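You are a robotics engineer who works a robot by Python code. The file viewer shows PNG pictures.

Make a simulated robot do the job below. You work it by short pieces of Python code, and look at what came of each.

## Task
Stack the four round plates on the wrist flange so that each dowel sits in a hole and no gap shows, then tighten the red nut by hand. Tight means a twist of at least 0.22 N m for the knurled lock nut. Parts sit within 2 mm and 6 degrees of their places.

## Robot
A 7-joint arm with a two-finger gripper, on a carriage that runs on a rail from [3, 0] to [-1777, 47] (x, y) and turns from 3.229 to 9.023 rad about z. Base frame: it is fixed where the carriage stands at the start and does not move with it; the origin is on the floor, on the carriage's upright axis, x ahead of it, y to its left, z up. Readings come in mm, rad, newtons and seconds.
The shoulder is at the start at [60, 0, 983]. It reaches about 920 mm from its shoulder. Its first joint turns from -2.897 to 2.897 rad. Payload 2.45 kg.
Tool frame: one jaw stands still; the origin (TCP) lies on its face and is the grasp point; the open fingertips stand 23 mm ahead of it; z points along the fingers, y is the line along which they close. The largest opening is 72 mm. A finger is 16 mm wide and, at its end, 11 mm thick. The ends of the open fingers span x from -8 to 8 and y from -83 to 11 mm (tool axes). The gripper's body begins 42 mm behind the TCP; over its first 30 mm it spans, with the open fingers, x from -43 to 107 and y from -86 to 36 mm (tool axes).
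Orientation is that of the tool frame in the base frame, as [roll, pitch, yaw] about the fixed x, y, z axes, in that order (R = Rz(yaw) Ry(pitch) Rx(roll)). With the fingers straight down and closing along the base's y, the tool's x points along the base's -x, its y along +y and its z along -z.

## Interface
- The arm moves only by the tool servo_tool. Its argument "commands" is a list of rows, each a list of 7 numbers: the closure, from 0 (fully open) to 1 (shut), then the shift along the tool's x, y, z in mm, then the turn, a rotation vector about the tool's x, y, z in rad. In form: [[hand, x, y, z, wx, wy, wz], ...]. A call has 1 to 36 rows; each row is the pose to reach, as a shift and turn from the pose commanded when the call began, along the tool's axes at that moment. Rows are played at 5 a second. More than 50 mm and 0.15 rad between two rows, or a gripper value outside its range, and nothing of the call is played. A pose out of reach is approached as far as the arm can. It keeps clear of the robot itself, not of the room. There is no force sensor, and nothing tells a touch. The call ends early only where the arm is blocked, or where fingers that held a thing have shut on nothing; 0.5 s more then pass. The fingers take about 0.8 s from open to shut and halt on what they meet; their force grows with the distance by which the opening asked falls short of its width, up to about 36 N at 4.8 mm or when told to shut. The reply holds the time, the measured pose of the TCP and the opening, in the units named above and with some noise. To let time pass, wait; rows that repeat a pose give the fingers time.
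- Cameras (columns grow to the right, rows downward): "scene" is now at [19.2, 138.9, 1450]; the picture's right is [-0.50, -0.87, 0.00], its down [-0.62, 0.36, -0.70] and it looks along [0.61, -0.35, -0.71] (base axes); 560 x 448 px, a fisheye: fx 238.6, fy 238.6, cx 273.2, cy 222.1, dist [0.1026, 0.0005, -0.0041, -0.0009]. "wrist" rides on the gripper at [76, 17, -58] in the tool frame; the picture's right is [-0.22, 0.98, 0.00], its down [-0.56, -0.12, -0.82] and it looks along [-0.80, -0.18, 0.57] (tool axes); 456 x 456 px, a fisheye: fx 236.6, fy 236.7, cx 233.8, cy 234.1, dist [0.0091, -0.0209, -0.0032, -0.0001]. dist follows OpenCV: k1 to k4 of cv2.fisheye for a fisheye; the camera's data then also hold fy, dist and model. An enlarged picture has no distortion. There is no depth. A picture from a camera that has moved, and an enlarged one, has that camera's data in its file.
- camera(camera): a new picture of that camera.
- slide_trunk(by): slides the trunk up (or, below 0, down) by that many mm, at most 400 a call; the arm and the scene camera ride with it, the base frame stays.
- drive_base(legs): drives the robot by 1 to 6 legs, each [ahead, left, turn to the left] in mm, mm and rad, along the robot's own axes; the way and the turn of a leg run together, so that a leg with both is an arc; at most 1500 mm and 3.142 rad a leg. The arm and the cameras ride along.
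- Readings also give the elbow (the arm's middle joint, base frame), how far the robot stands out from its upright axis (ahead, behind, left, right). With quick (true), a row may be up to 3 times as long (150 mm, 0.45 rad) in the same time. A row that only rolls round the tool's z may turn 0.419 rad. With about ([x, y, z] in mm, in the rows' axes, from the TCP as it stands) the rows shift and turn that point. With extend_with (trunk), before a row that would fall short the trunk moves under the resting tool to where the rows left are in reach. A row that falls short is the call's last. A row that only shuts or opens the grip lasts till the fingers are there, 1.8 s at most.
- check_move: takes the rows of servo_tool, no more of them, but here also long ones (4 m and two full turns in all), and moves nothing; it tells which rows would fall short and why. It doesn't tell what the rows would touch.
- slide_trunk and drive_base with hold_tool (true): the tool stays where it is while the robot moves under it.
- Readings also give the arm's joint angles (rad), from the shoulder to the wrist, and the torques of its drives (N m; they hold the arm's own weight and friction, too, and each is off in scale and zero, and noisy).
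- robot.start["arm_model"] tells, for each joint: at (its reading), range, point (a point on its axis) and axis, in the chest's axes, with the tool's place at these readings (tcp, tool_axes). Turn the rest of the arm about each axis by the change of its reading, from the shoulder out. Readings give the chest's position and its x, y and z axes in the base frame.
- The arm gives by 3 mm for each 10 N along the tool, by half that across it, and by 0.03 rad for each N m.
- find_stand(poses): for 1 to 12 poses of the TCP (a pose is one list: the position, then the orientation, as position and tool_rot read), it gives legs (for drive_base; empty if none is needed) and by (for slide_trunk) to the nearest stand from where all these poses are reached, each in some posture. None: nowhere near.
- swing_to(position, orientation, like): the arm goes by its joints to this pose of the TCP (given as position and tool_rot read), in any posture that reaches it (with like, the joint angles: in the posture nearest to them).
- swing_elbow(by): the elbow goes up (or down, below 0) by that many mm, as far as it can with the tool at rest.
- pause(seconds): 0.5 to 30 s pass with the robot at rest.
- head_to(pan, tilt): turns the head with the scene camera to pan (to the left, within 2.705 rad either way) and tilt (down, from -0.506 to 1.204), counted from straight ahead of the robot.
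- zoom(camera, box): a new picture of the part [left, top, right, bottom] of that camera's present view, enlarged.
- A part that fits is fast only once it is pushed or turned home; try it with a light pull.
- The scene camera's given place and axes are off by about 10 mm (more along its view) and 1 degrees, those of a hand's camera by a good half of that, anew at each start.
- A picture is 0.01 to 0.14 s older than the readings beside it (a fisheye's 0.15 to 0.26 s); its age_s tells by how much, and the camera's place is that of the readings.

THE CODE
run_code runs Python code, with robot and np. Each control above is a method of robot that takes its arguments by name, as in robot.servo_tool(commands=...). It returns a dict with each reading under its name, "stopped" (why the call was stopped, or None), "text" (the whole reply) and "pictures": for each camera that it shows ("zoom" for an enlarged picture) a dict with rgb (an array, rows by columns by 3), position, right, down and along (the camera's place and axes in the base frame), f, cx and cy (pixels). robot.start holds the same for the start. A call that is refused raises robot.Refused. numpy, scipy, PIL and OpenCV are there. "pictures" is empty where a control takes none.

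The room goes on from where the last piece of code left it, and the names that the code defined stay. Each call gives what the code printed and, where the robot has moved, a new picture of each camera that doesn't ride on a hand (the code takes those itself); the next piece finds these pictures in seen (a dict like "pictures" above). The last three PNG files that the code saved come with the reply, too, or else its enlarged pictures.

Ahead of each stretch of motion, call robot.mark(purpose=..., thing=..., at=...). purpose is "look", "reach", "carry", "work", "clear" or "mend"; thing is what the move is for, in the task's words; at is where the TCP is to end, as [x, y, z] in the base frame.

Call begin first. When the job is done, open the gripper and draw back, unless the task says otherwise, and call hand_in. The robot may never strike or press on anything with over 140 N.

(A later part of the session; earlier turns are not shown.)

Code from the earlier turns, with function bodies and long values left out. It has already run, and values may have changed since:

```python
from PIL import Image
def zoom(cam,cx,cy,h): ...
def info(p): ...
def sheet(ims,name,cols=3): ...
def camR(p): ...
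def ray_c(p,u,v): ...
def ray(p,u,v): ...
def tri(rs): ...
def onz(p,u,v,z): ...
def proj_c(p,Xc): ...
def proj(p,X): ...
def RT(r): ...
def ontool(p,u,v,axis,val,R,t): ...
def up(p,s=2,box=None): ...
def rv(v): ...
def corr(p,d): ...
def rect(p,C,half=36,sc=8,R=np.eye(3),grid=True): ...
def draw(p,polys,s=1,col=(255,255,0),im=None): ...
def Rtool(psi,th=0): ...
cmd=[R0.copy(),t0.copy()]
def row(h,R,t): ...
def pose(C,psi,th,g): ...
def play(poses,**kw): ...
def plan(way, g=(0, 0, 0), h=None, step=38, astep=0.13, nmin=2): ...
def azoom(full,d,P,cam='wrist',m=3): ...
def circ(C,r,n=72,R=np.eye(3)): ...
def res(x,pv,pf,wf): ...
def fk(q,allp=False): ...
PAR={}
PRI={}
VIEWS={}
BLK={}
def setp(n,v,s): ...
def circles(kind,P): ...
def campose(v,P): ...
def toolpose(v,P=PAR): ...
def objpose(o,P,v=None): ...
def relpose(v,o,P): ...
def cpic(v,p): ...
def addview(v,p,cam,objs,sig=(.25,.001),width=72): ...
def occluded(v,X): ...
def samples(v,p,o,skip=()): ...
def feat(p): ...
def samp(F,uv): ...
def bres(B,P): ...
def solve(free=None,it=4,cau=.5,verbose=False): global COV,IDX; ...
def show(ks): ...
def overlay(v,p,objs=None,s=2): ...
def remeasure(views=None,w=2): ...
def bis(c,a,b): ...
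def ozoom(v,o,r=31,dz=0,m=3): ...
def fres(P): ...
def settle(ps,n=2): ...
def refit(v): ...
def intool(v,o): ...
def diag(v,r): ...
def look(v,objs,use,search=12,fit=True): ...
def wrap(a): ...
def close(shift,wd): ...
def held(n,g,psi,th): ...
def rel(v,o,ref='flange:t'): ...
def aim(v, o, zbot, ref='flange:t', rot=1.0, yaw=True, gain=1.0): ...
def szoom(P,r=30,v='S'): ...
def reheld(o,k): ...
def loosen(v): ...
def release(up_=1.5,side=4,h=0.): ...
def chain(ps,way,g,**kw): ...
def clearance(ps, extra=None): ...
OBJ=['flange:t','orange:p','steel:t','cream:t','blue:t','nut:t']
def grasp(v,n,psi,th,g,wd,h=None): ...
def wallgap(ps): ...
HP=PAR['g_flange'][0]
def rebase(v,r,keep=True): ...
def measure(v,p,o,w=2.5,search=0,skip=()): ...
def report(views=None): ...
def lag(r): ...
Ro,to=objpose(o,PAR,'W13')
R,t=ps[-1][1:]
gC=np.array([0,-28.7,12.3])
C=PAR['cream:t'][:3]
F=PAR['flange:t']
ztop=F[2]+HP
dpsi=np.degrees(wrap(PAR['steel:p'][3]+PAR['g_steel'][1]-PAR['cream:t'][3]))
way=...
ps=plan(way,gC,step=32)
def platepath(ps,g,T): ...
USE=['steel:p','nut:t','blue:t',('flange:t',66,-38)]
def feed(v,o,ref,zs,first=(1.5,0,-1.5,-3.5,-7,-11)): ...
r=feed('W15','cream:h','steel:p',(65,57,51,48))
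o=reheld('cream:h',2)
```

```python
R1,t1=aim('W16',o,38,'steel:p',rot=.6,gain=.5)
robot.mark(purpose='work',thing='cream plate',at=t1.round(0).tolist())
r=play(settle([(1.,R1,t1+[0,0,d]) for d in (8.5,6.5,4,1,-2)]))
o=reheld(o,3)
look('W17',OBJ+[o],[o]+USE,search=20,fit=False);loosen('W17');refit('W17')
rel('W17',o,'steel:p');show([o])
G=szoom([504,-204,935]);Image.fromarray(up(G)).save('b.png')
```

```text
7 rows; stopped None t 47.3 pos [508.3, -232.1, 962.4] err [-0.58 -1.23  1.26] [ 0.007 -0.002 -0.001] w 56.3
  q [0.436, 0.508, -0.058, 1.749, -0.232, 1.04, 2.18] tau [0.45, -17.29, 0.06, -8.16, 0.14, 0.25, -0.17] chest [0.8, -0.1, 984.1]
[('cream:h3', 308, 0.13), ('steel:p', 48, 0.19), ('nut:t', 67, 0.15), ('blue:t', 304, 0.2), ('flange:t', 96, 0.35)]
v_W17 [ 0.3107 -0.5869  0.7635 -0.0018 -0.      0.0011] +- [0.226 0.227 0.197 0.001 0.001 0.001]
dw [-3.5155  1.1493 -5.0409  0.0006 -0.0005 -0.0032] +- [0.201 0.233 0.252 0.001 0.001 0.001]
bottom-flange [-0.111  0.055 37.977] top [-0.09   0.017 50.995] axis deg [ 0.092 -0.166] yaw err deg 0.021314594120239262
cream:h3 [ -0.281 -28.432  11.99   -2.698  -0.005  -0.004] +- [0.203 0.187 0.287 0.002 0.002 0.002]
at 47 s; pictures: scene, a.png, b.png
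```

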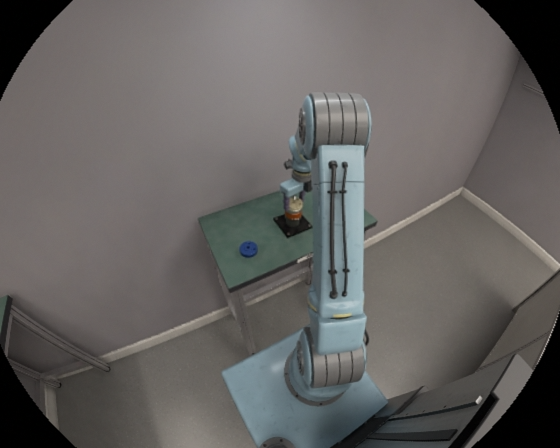

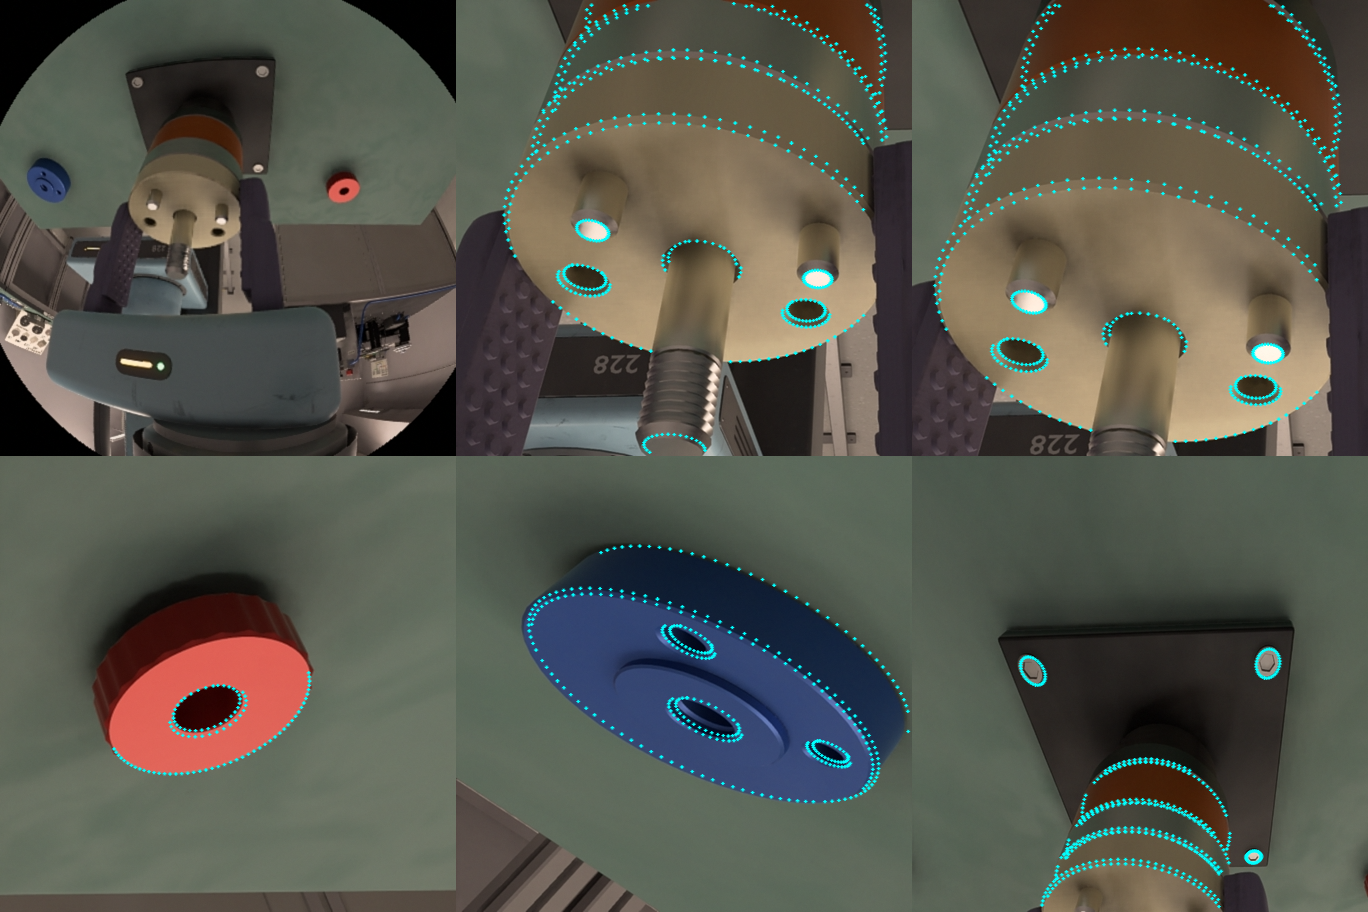

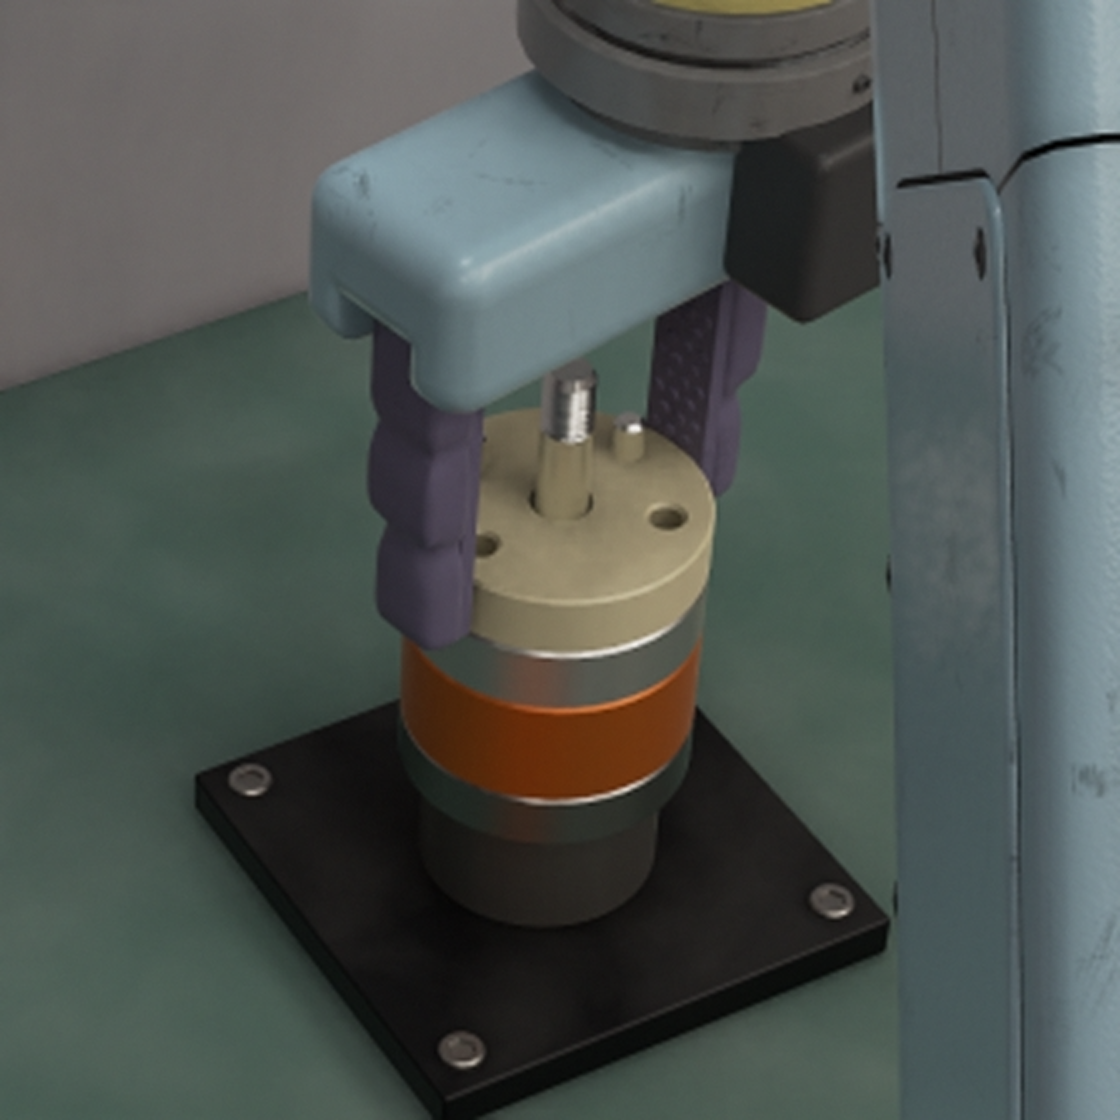

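```python
Ro,to=objpose(o,PAR,'W17');setp('cream:p',np.r_[to,np.arctan2(Ro[1,0],Ro[0,0])],[.3,.3,.3,.02])
C=PAR['blue:t'][:3];gB=np.array([0,-33,9.7])
ps=release();R,t=ps[-1][1:]
robot.mark(purpose='clear',thing='cream plate',at=(t+[0,0,50]).round(0).tolist())
r=play(chain(ps,[(R,t+[0,0,50])],gB,step=35))
robot.mark(purpose='reach',thing='blue plate',at=pose(C,70,0,gB)[1].round(0).tolist())
way=[pose([500,-180,1010],17,0,gB),pose([489,-118,1003],35,0,gB),pose(C+[4,-22,80],62,0,gB),pose(C+[0,0,30],70,0,gB)]
ps=plan(way,gB,step=34);print(clearance(ps),wallgap(ps))
assert clearance(ps).min()>7 and wallgap(ps).min()>12
r=play(settle(ps))
OBJ.append('cream:p')
look('W18',OBJ,['blue:t'],search=20)
print(intool('W18','blue:t')[1],toolpose('W18')[1]-cmd[1])
```

```text
5 rows; stopped None t 48.8 pos [509.9, -233.5, 1013.0] err [ 0.35  1.31 -0.63] [ 0.007 -0.002 -0.001] w 71.7
  q [0.456, 0.45, -0.038, 1.672, -0.3, 1.201, 2.14] tau [1.13, -18.25, 0.12, -9.27, 0.16, 0.2, -0.18] chest [1.1, -0.3, 984.1]
[ 22.  12.  10.  33.  62.  82. 100. 121. 134. 140.] [ 81.  80.  82.  86.  92. 101. 112. 122. 128. 132.]
12 rows; stopped None t 51.2 pos [502.9, -23.7, 904.8] err [ 1.88  0.65 -0.19] [-0.001  0.003  0.   ] w 71.7
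  q [0.227, 0.489, 0.222, 2.035, -0.367, 0.742, 1.838] tau [0.95, -16.85, 1.4, -7.81, 0.24, 0.29, -0.14] chest [-1.2, -0.2, 983.7]
[('blue:t', 319, 0.25)]
v_W18 [ 0.04   -0.0484 -0.792   0.0003 -0.0005  0.0014] +- [0.33  0.269 0.235 0.002 0.002 0.002]
dw [-3.525   1.1704 -5.0918  0.0006 -0.0004 -0.0033] +- [0.2   0.231 0.248 0.001 0.001 0.001]
[ -0.371 -32.612  39.256] [-0.202  0.454 -0.498]
at 51 s; pictures: scene, a.png
```

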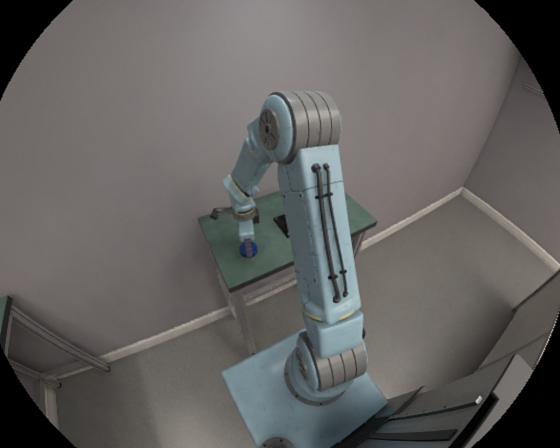

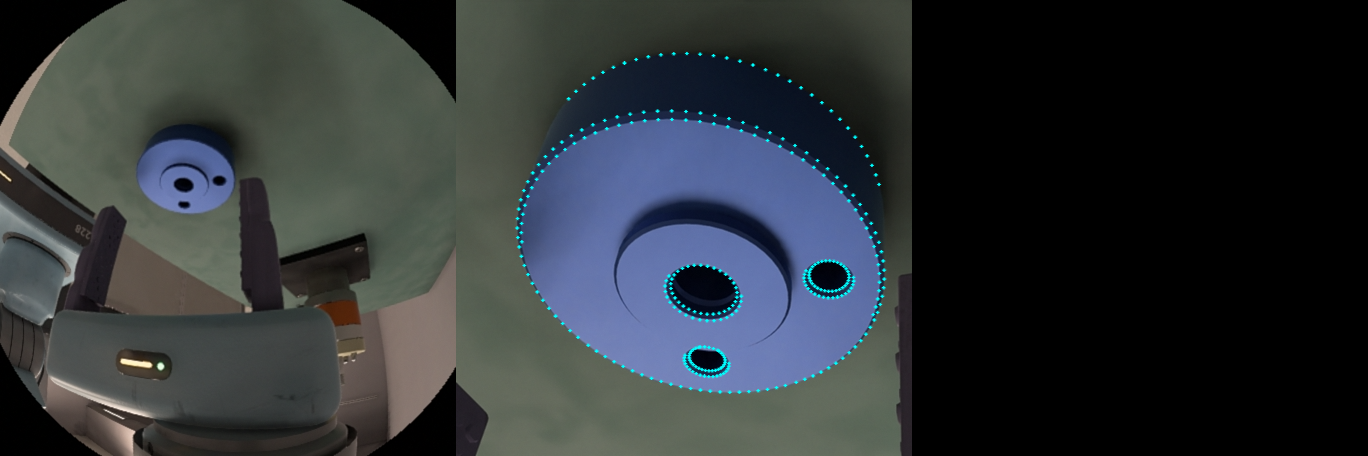

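```python
gB=np.array([0,-28.7,9.8])
r=grasp('W18','blue',70,0,gB,58)
assert 53<r['width']<60
C=PAR['blue:t'][:3];F=PAR['flange:t'];ztop=F[2]+HP
dpsi=np.degrees(wrap(PAR['cream:p'][3]+PAR['g_cream'][1]-PAR['blue:t'][3]));print(dpsi)
robot.mark(purpose='carry',thing='blue plate',at=pose([F[0],F[1],F[2]+67],70+dpsi,0,gB)[1].round(0).tolist())
way=[pose(C+[0,-3,35],70+dpsi*.08,0,gB),pose([485,-100,ztop+5],70+dpsi*.55,0,gB),pose([497,-165,ztop+16+14],70+dpsi*.88,0,gB),pose([F[0],F[1],ztop+16+5],70+dpsi,0,gB)]
ps=plan(way,gB,step=34);print(clearance(ps),wallgap(ps));print(platepath(ps,gB,16))
assert clearance(ps).min()>7 and wallgap(ps).min()>12
r=play(settle(ps))
held('blue',gB,70,0);OBJ.remove('blue:t')
USE=['cream:p','nut:t',('flange:t',66,-38)]
look('W19',OBJ+['blue:h'],['blue:h']+USE)
rel('W19','blue:h','cream:p');show(['blue:h','cream:p','flange:t'])
```

```text
6 rows; stopped None t 53.0 pos [497.2, -23.5, 874.6] err [-0.13 -0.05 -0.94] [-0.001  0.003 -0.002] w 57.3
  q [0.204, 0.539, 0.195, 2.068, -0.356, 0.644, 1.885] tau [0.53, -17.65, 0.67, -7.47, -0.01, 0.03, -0.14] chest [-1.2, -0.2, 983.7]
60.11384086257365
[142. 143. 138. 120. 100.  78.  52.  28.  21.  24.] [138. 143. 140. 135. 130. 126. 123. 120. 116. 115.]
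[(192, -119), (190, -96), (175, -66), (148, -39), (118, -18), (91, -3), (65, 9), (36, 14), (13, 9), (0, 5)]
12 rows; stopped None t 55.8 pos [525.4, -186.2, 1012.1] err [-0.76 -1.27 -0.49] [0.003 0.001 0.003] w 57.3
  q [0.691, 0.469, 0.436, 1.695, -0.553, 1.208, 0.354] tau [0.5, -17.96, 2.18, -9.3, -0.02, 0.03, -0.12] chest [-1.2, -0.2, 983.3]
[('blue:h', 269, 0.24), ('cream:p', 194, 0.24), ('nut:t', 78, 0.26), ('flange:t', 96, 0.25)]
v_W19 [ 0.4921 -0.214   0.1319  0.     -0.0003  0.001 ] +- [0.343 0.404 0.295 0.002 0.001 0.001]
dw [-3.4782  1.1763 -5.0588  0.0006 -0.0004 -0.0032] +- [0.191 0.21  0.226 0.001 0.001 0.001]
bottom-flange [-0.833  0.152 86.972] top [ -0.835   0.043 103.048] axis deg [-0.008 -0.386] yaw err deg 0.3631254919182695
blue:h [  0.07  -28.8     9.579  -1.434   0.001  -0.003] +- [0.193 0.179 0.259 0.003 0.002 0.002]
cream:p [ 504.093 -203.212  950.369    2.84 ] +- [0.192 0.201 0.245 0.003]
flange:t [ 504.213 -203.494  899.331   -2.992] +- [0.157 0.153 0.229 0.002]
at 56 s; pictures: scene, a.png
```

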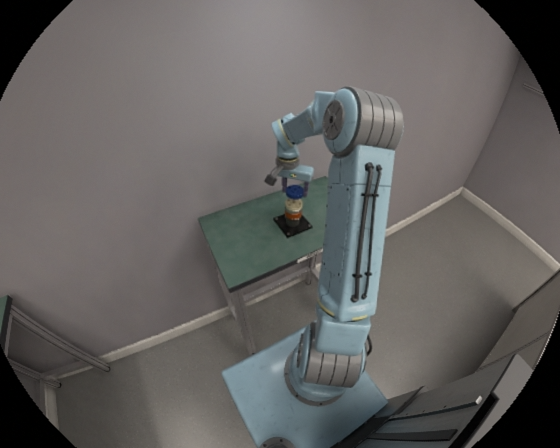

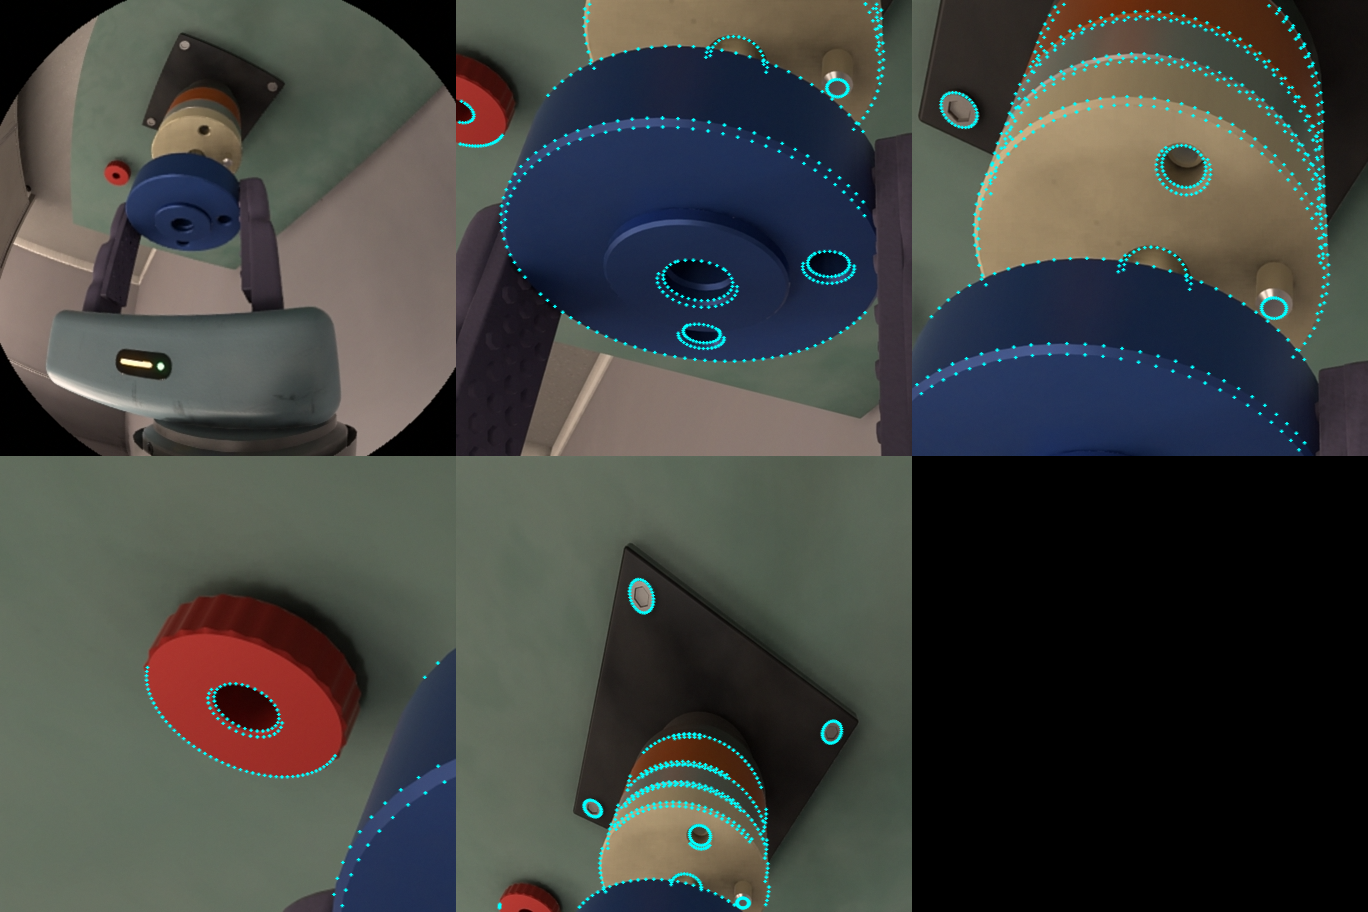

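```python
r=feed('W19','blue:h','cream:p',(66,62,59.5,57.5,55,52,49))
o=reheld('blue:h',2)
look('W20',OBJ+[o],[o]+USE+[('flange:t',8,HP)],search=20,fit=False);loosen('W20');refit('W20')
rel('W20',o,'cream:p');show([o,'nut:t','g_nut','ztab','g_blue'])
G=szoom([504,-204,940]);Image.fromarray(up(G)).save('b.png');print(r['text'])
```

```text
6 rows; stopped None t 57.3 pos [528.4, -186.1, 995.3] err [ 1.45 -1.06 -1.67] [ 0.003  0.004 -0.003] w 57.3
  q [0.677, 0.49, 0.422, 1.714, -0.557, 1.164, 0.391] tau [0.55, -18.86, 2.5, -9.44, -0.08, 0.2, -0.15] chest [-1.1, -0.3, 983.3]
[-0.92  -0.686 -1.018]
9 rows; stopped None t 59.2 pos [527.1, -184.5, 976.2] err [0.15 0.54 1.67] [ 0.001  0.003 -0.003] w 57.3
  q [0.691, 0.518, 0.443, 1.744, -0.571, 1.105, 0.44] tau [0.39, -17.46, 2.67, -8.29, 0.11, 0.25, -0.17] chest [-1.3, -0.2, 983.3]
[('blue:h2', 204, 0.22), ('cream:p', 54, 1.06), ('nut:t', 70, 0.18), ('flange:t', 96, 0.27), ('flange:t', 30, 0.26)]
v_W20 [ 0.3982 -0.0245 -0.0354 -0.0011 -0.0002  0.0012] +- [0.202 0.204 0.281 0.001 0.001 0.001]
dw [-3.4715  1.2065 -5.08    0.0005 -0.0005 -0.0032] +- [0.19  0.204 0.218 0.001 0.001 0.001]
bottom-flange [-0.091  0.209 50.907] top [-0.062  0.241 66.977] axis deg [0.103 0.116] yaw err deg -0.08066749628679229
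blue:h2 [  0.094 -28.803   9.512  -1.432   0.     -0.003] +- [0.192 0.178 0.252 0.005 0.002 0.002]
nut:t [ 436.269 -331.229  865.779    0.   ] +- [0.198 0.168 0.216 0.001]
g_nut [16.     5.4   16.153] +- [1.    0.016 0.018]
ztab [849.297] +- [0.215]
g_blue [16.07   3.213] +- [0.032 0.024]
clock: 59.2
position: [527.1, -184.5, 976.2]
tool_rot: [-3.137, 0.001, 2.264]
width: 57.3
joint angles: [0.691, 0.518, 0.443, 1.744, -0.571, 1.105, 0.44]
joint torques: [0.39, -17.46, 2.67, -8.29, 0.11, 0.25, -0.17]
elbow: [249.3, -134.3, 1320.2]
joints allow a turn about the tool's z of: [4.887, -3.84]
trunk travel left (down, up): [-466.0, 124.0]
robot x, y, heading: [-0.7, 4.8, -0.001]
stands out: [587.0, 1990.0, 218.0, 252.0]
chest position: [-1.3, -0.2, 983.3]
chest axes: [[1.0, 0.0, 0.0001], [0.0, 1.0, 0.0], [-0.0001, 0.0, 1.0]]
head pan, tilt: [-0.524, 0.794]
at 59 s; pictures: scene, a.png, b.png
```

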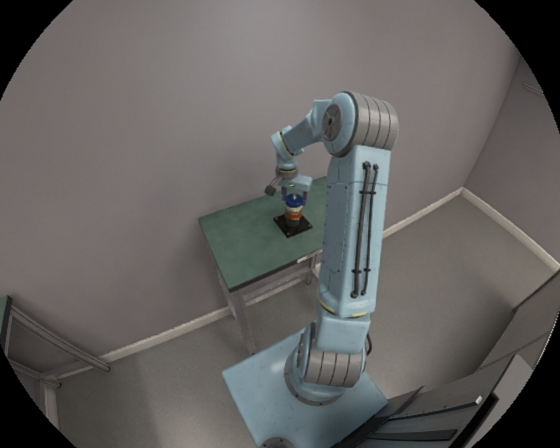

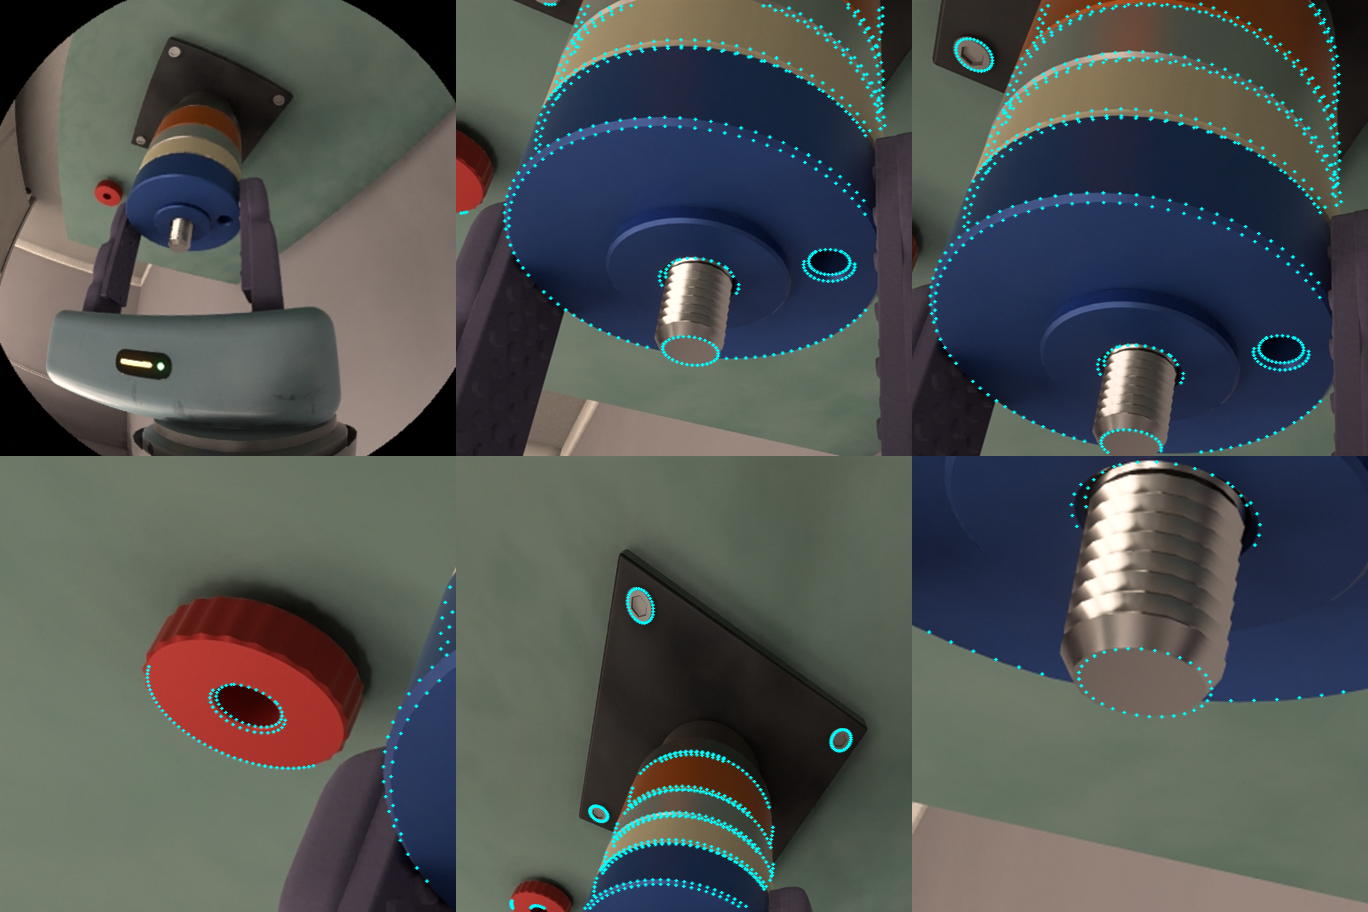

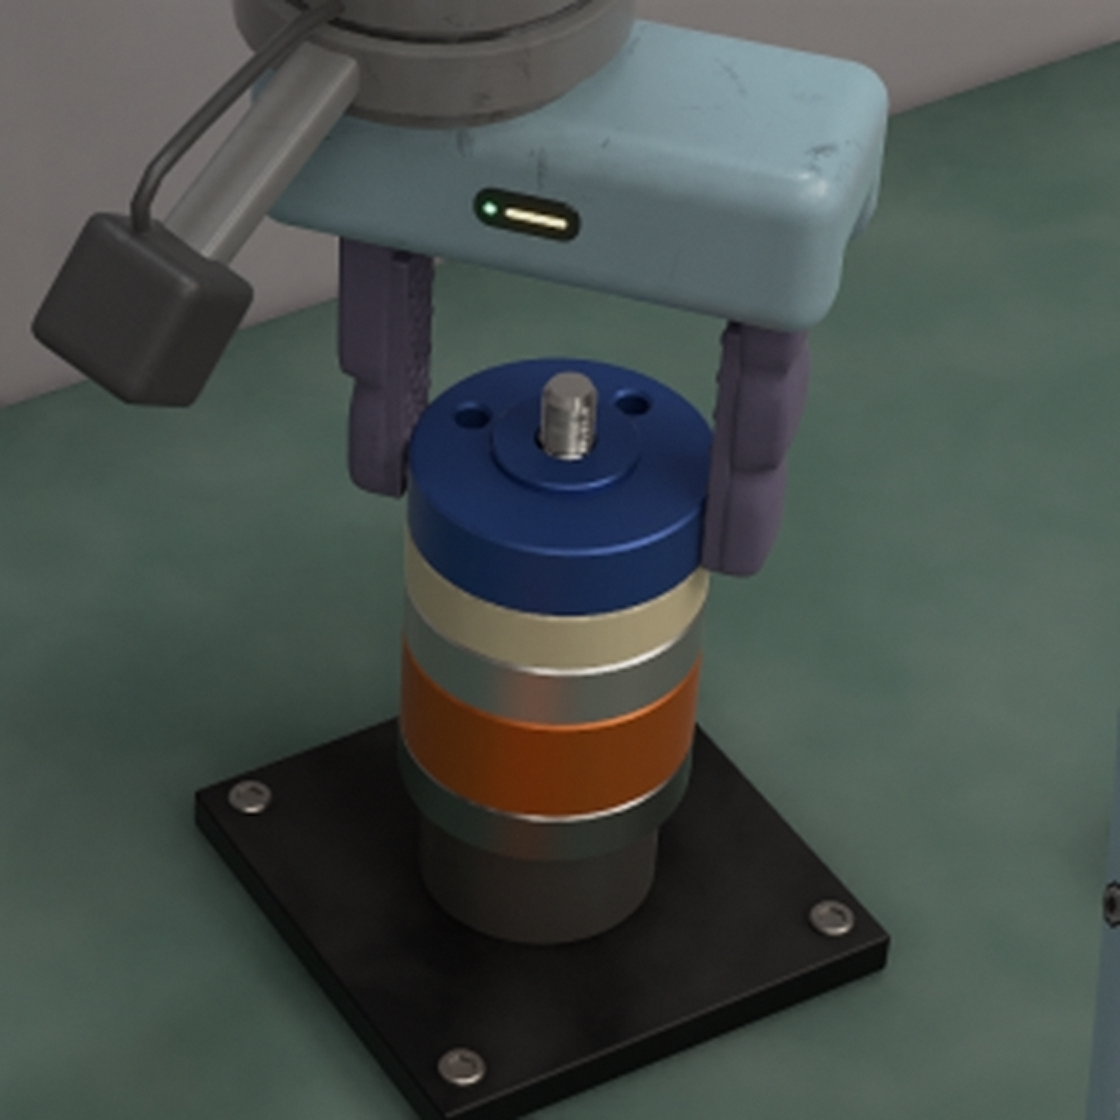

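```python
Ro,to=objpose(o,PAR,'W20');setp('blue:p',np.r_[to,np.arctan2(Ro[1,0],Ro[0,0])],[.3,.3,.3,.02])
PAR['g_nut'][0]=16.5;PRI['g_nut'][0][0]=16.5
C=PAR['nut:t'][:3];gN=np.array([0,-20.5,10.])
ps=release();R,t=ps[-1][1:]
robot.mark(purpose='clear',thing='blue plate',at=(t+[0,0,38]).round(0).tolist())
r=play(chain(ps,[(R,t+[0,0,38])],gN,step=35))
robot.mark(purpose='reach',thing='red nut',at=pose(C,220,0,gN)[1].round(0).tolist())
way=[pose([500,-220,1010],145,0,gN),pose([468,-275,995],178,0,gN),pose(C+[4,8,72],210,0,gN),pose(C+[0,0,28],220,0,gN)]
ps=plan(way,gN,step=34,h=1-46/72);print(clearance(ps),wallgap(ps))
assert clearance(ps).min()>7 and wallgap(ps).min()>12
r=play(settle(ps))
OBJ.append('blue:p')
look('W21',OBJ,[('nut:t',24,-6),('flange:t',45,-38)],search=20)
print(intool('W21','nut:t')[1],toolpose('W21')[1]-cmd[1])
```

```text
5 rows; stopped None t 60.7 pos [529.5, -182.7, 1014.9] err [-0.52 -0.23 -0.12] [ 0.001  0.003 -0.003] w 71.8
  q [0.686, 0.475, 0.445, 1.679, -0.574, 1.227, 0.375] tau [0.21, -18.34, 2.73, -9.39, 0.08, 0.04, -0.13] chest [-1.1, -0.3, 983.2]
[ 26.  19.  11.   9.  11.  21.  34.  50.  64.  69.  79.  91. 100. 104.] [114. 120. 129. 139. 149. 159. 168. 178. 188. 198. 206. 208. 206. 205.]
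16 rows; stopped None t 63.9 pos [422.6, -314.5, 903.0] err [-0.49  1.03 -0.78] [ 0.002 -0.002 -0.002] w 45.5
  q [1.204, 0.649, 0.684, 1.902, -0.805, 0.922, -1.152] tau [0.71, -18.6, 4.5, -7.99, 0.03, -0.15, -0.16] chest [-1.2, -0.2, 983.5]
[('nut:t', 80, 0.16), ('flange:t', 26, 1.09)]
v_W21 [-0.5859 -0.1634  0.1432 -0.0007 -0.0014 -0.0002] +- [0.367 0.377 0.339 0.002 0.002 0.002]
dw [-3.5094  1.1728 -5.036   0.0005 -0.0006 -0.0031] +- [0.187 0.202 0.213 0.001 0.001 0.001]
[ -0.09  -21.081  36.894] [-0.589  0.382 -1.165]
at 64 s; pictures: scene, a.png
```

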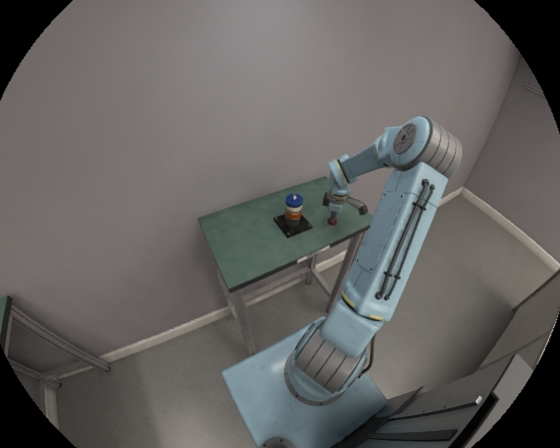

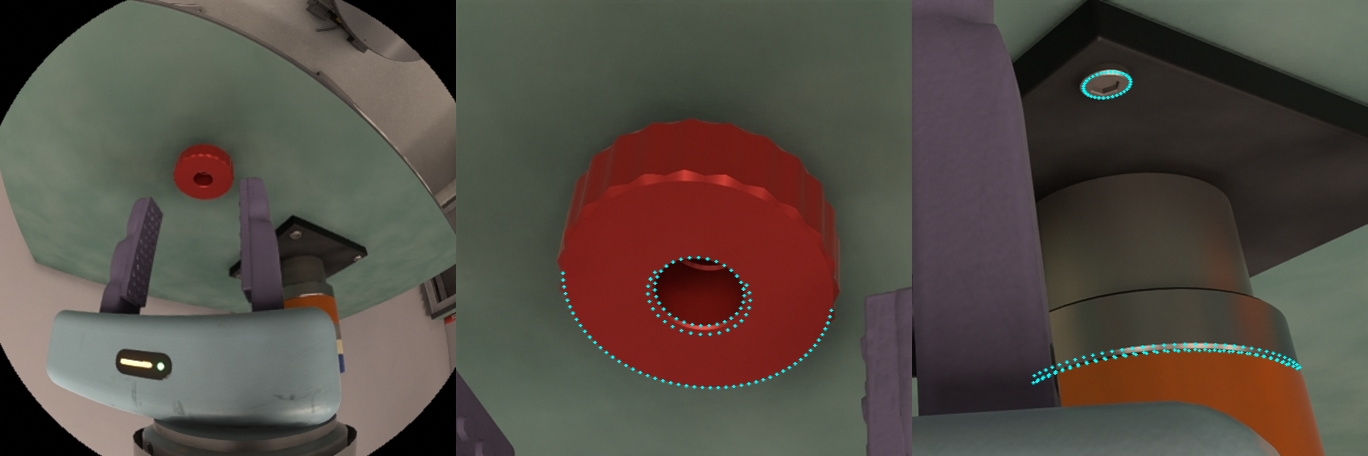

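```python
_circles=circles
def circles(kind,P):
    if kind!='nut': return _circles(kind,P)
    e=P['g_nut'];Z=lambda z:np.array([0,0,z])
    return {'ci':(Z(-e[3]),e[1],'hi'),'co':(Z(0),e[1]+e[3],'ho'),'rim':(Z(0),e[2],'far')}
setp('g_nut',[16.5,5.3,15.9,.5],[1,1,1,.2])
for B in [k for k in BLK if k[0]=='W21' and k[2]=='flange:t']: del BLK[B]
for i in range(2):
    for B in list(BLK.values()):
        if B['o']=='nut:t': measure(B['v'],B['p'],B['o'],3)
    solve()
show(['g_nut','nut:t','ztab'])
z=VIEWS['W21']['Z'][0]
sheet([overlay('W21',z,['nut:t']),rect(cpic('W21',z),PAR['nut:t'][:3],22,20)],'a.png',2)
```

```text
g_nut [16.5    5.558 16.239  0.024] +- [1.    0.013 0.016 0.016]
nut:t [ 436.224 -331.174  865.248   -0.   ] +- [0.189 0.162 0.214 0.001]
ztab [849.214] +- [0.213]
at 64 s; pictures: a.png
```

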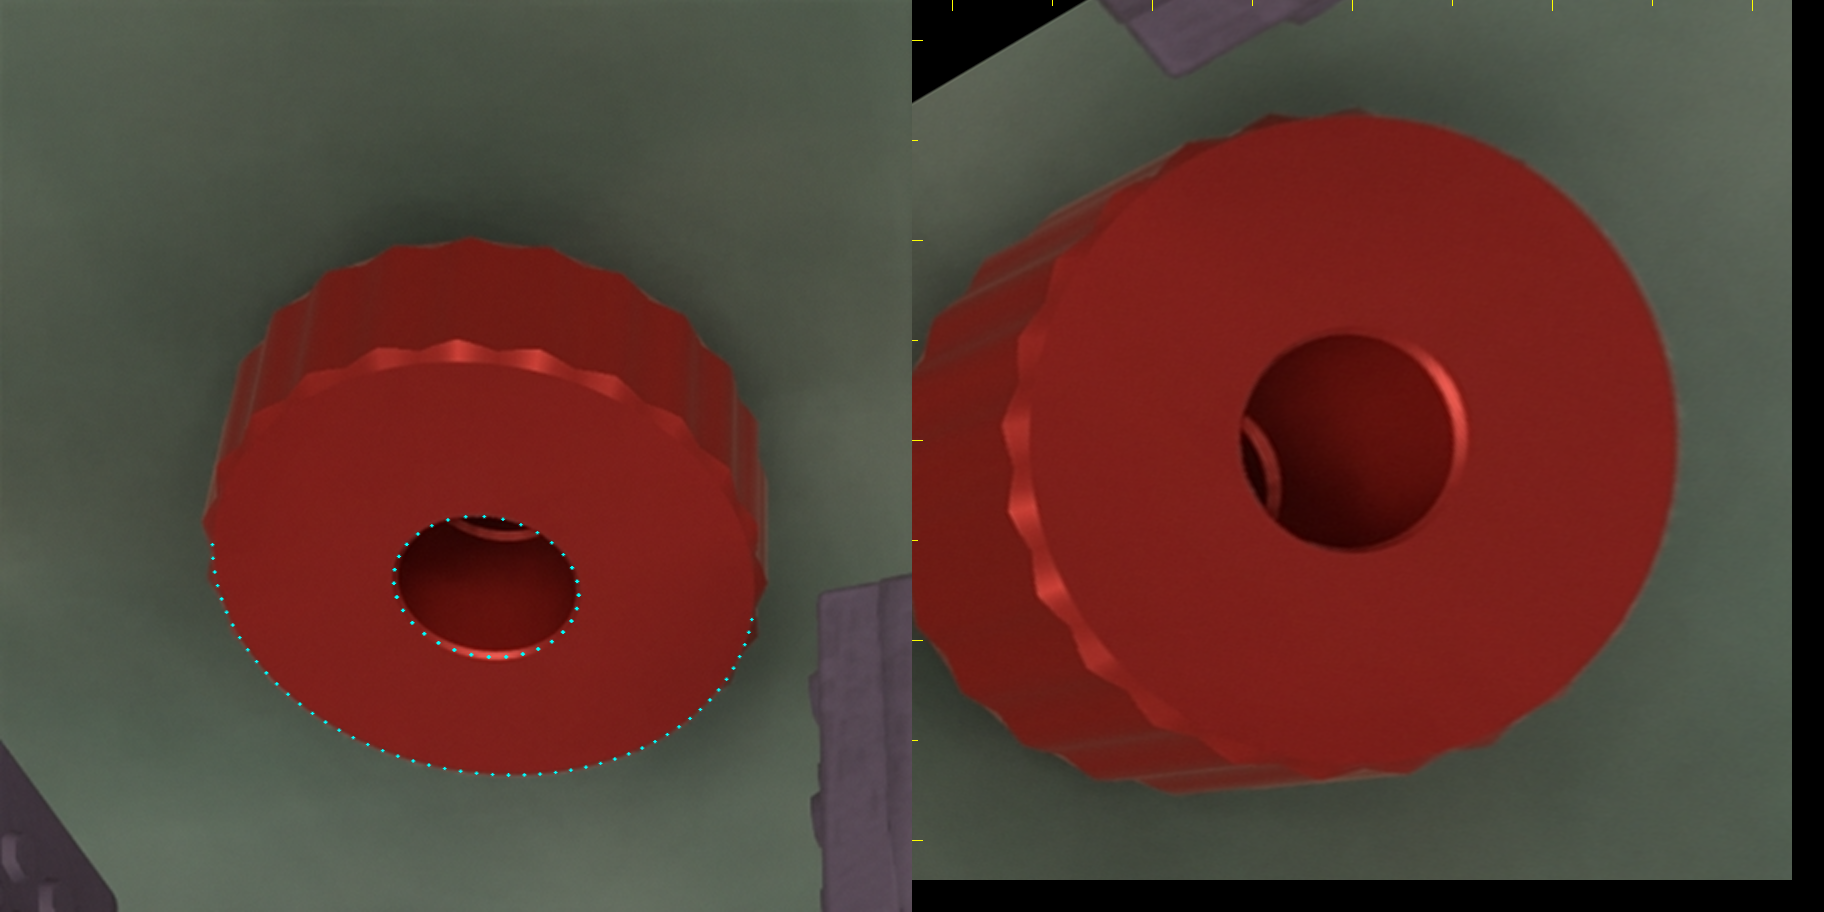

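```python
setp('g_nut',[16,5.27,16.2,.4],[.01,.02,.01,.005])
for B in list(BLK.values()):
    if B['o']=='nut:t': measure(B['v'],B['p'],B['o'],3)
solve();show(['g_nut','nut:t','ztab'])
gN=np.array([0,-16.8,10.])
r=grasp('W21','nut',220,0,gN,34)
assert 29<r['width']<36
C=PAR['nut:t'][:3];F=PAR['flange:t'];ztop=F[2]+HP
robot.mark(purpose='carry',thing='red nut',at=pose([F[0],F[1],ztop+10],310,0,gN)[1].round(0).tolist())
way=[pose(C+[1,2,35],230,0,gN),pose([466,-275,ztop+2],272,0,gN),pose([490,-230,ztop+16+12],298,0,gN),pose([F[0],F[1],ztop+16+5],310,0,gN)]
ps=plan(way,gN,step=34);print(clearance([(.55,R,t) for h,R,t in ps]),wallgap(ps));print(platepath(ps,gN,16))
assert clearance(ps).min()>7 and wallgap(ps).min()>12
r=play(settle(ps))
held('nut',gN,220,0);OBJ.remove('nut:t');PRI['nut:h'][1][:]=[1,.5,.6,.001,.006,.006]
USE=['blue:p',('flange:t',66,-38)]
look('W22',OBJ+['nut:h'],[('nut:h',22,-4)]+USE)
rel('W22','nut:h');show(['nut:h','blue:p','flange:t']);print(r['text'])
```

```text
g_nut [16.     5.281 16.207  0.393] +- [0.01  0.011 0.008 0.005]
nut:t [ 436.264 -331.144  865.329    0.   ] +- [0.189 0.162 0.213 0.001]
ztab [849.237] +- [0.213]
5 rows; stopped None t 65.5 pos [426.3, -318.3, 875.3] err [ 0.48  0.26 -1.26] [ 0.003 -0.001 -0.002] w 32.8
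  q [1.175, 0.7, 0.644, 1.901, -0.829, 0.867, -1.108] tau [0.35, -18.7, 4.43, -8.15, 0.0, 0.04, -0.19] chest [-1.1, -0.3, 983.5]
[106. 109. 108.  99.  87.  75.  63.  46.  29.  16.   9.   9.  13.] [201. 198. 193. 187. 180. 174. 170. 161. 152. 144. 137. 132. 130.]
[(144, -121), (143, -103), (138, -81), (129, -62), (116, -45), (101, -30), (86, -18), (72, -7), (56, 4), (40, 11), (21, 11), (7, 8), (0, 5)]
15 rows; stopped None t 68.8 pos [492.7, -212.9, 1012.8] err [1.41 1.37 0.04] [ 0.001  0.005 -0.002] w 32.8
  q [1.196, 0.625, 1.094, 1.77, -0.986, 1.34, -2.546] tau [0.44, -16.61, 5.92, -8.7, 0.1, -0.07, -0.14] chest [-1.2, -0.2, 983.7]
[('nut:h', 92, 0.12), ('blue:p', 207, 0.24), ('flange:t', 96, 0.38)]
v_W22 [-0.2951 -0.2725 -0.9906  0.0008  0.0005 -0.0006] +- [0.372 0.381 0.316 0.002 0.002 0.002]
dw [-3.5277  1.209  -5.1118  0.0006 -0.0006 -0.0031] +- [0.177 0.186 0.194 0.001 0.001 0.001]
bottom-flange [-0.683 -0.506 86.724] top [ -0.692  -0.479 102.724] axis deg [-0.033  0.096] yaw err deg -98.73009161783364
nut:h [ -0.173 -16.578  10.229   0.     -0.003   0.002] +- [0.303 0.184 0.286 0.001 0.004 0.004]
blue:p [ 503.906 -203.201  966.286   -0.389] +- [0.206 0.207 0.257 0.003]
flange:t [ 504.188 -203.442  899.393   -2.992] +- [0.134 0.136 0.194 0.001]
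clock: 68.8
position: [492.7, -212.9, 1012.8]
tool_rot: [3.139, 0.004, -0.875]
width: 32.8
joint angles: [1.196, 0.625, 1.094, 1.77, -0.986, 1.34, -2.546]
joint torques: [0.44, -16.61, 5.92, -8.7, 0.1, -0.07, -0.14]
elbow: [184.8, -223.2, 1304.7]
joints allow a turn about the tool's z of: [6.283, -0.524]
trunk travel left (down, up): [-466.0, 124.0]
robot x, y, heading: [-0.7, 4.8, -0.001]
stands out: [565.0, 1990.0, 218.0, 314.0]
chest position: [-1.2, -0.2, 983.7]
chest axes: [[1.0, 0.0, 0.0], [0.0, 1.0, 0.0], [0.0, 0.0, 1.0]]
head pan, tilt: [-0.524, 0.794]
at 69 s; pictures: scene, a.png
```

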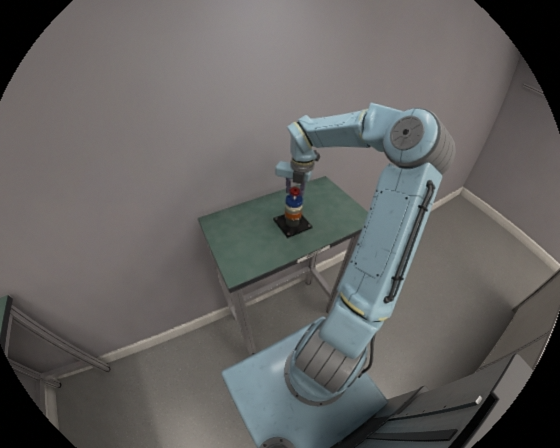

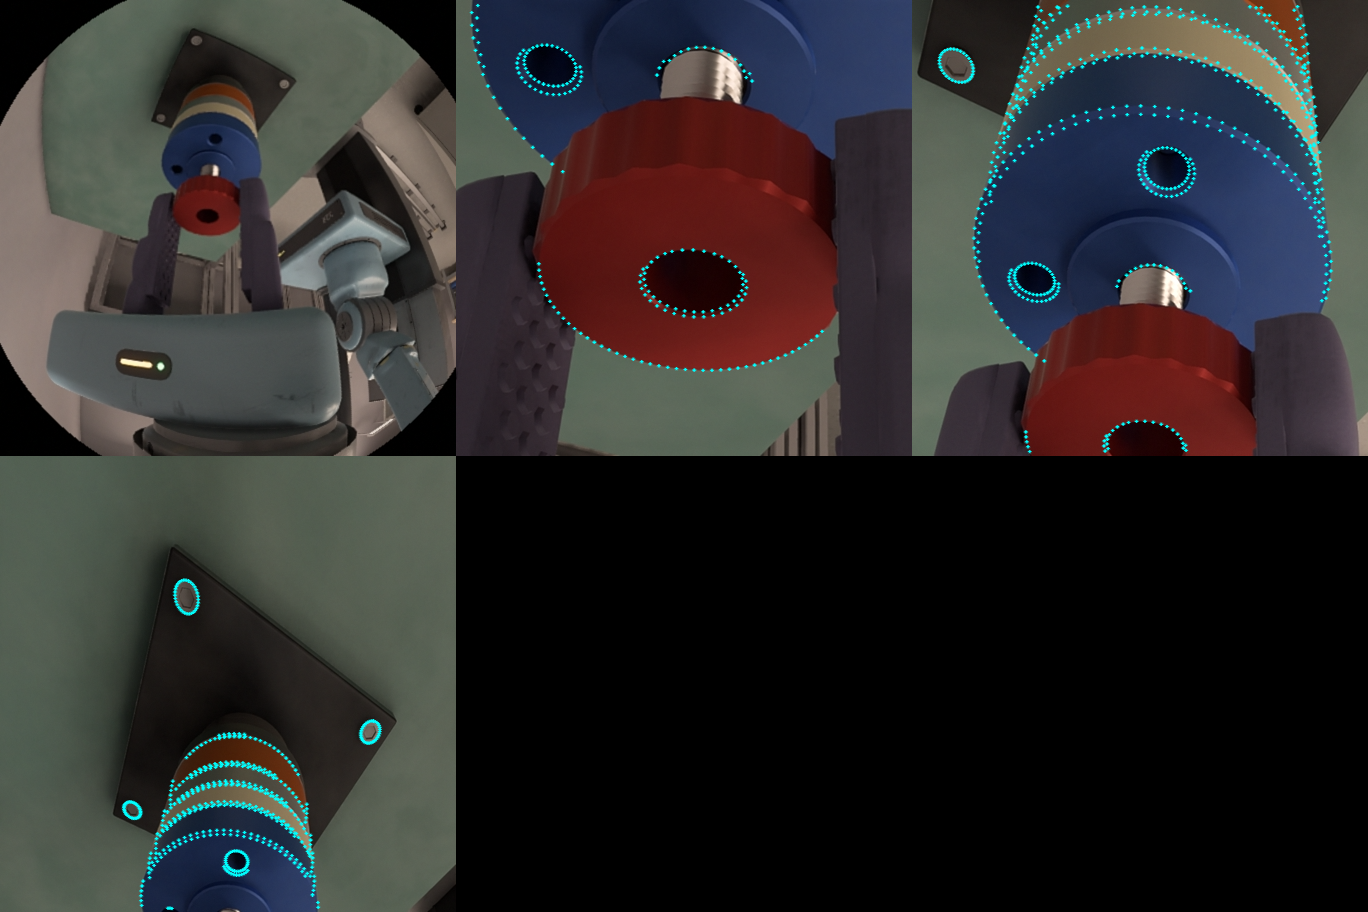

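```python
R1,t1=aim('W22','nut:h',0,rot=.6,yaw=False,gain=.85)
r=play(settle([(1.,R1,t1+[0,0,HP+d]) for d in (1.5,0,-1.5,-3.5,-6)]));print(lag(r))
o=reheld('nut:h',2)
look('W23',OBJ+[o],[(o,22,-4)]+USE,search=25,fit=False);loosen('W23');refit('W23')
rel('W23',o);show([o])
G=szoom([504,-204,970]);Image.fromarray(up(G)).save('b.png')
```

```text
7 rows; stopped None t 70.2 pos [492.2, -213.1, 1002.2] err [ 0.32  0.77 -0.27] [ 0.     0.004 -0.002] w 32.8
  q [1.185, 0.637, 1.082, 1.784, -0.995, 1.314, -2.524] tau [0.39, -16.26, 7.2, -8.54, 0.41, -0.21, -0.18] chest [-1.2, -0.3, 983.7]
[-1.076  0.512 -0.528]
[('nut:h2', 92, 0.13), ('blue:p', 184, 0.24), ('flange:t', 96, 0.37)]
v_W23 [-0.1914 -0.9229 -0.6433 -0.0013 -0.0005  0.0007] +- [0.404 0.379 0.314 0.002 0.002 0.002]
dw [-3.5326  1.21   -5.1194  0.0006 -0.0006 -0.0031] +- [0.172 0.178 0.187 0.001 0.001 0.001]
bottom-flange [ 0.059 -0.085 76.046] top [ 0.054 -0.05  92.046] axis deg [-0.015  0.124] yaw err deg -98.73570830195148
nut:h2 [ -0.09  -16.537  10.265   0.     -0.004   0.003] +- [0.301 0.178 0.279 0.001 0.004 0.004]
at 70 s; pictures: scene, a.png, b.png
```

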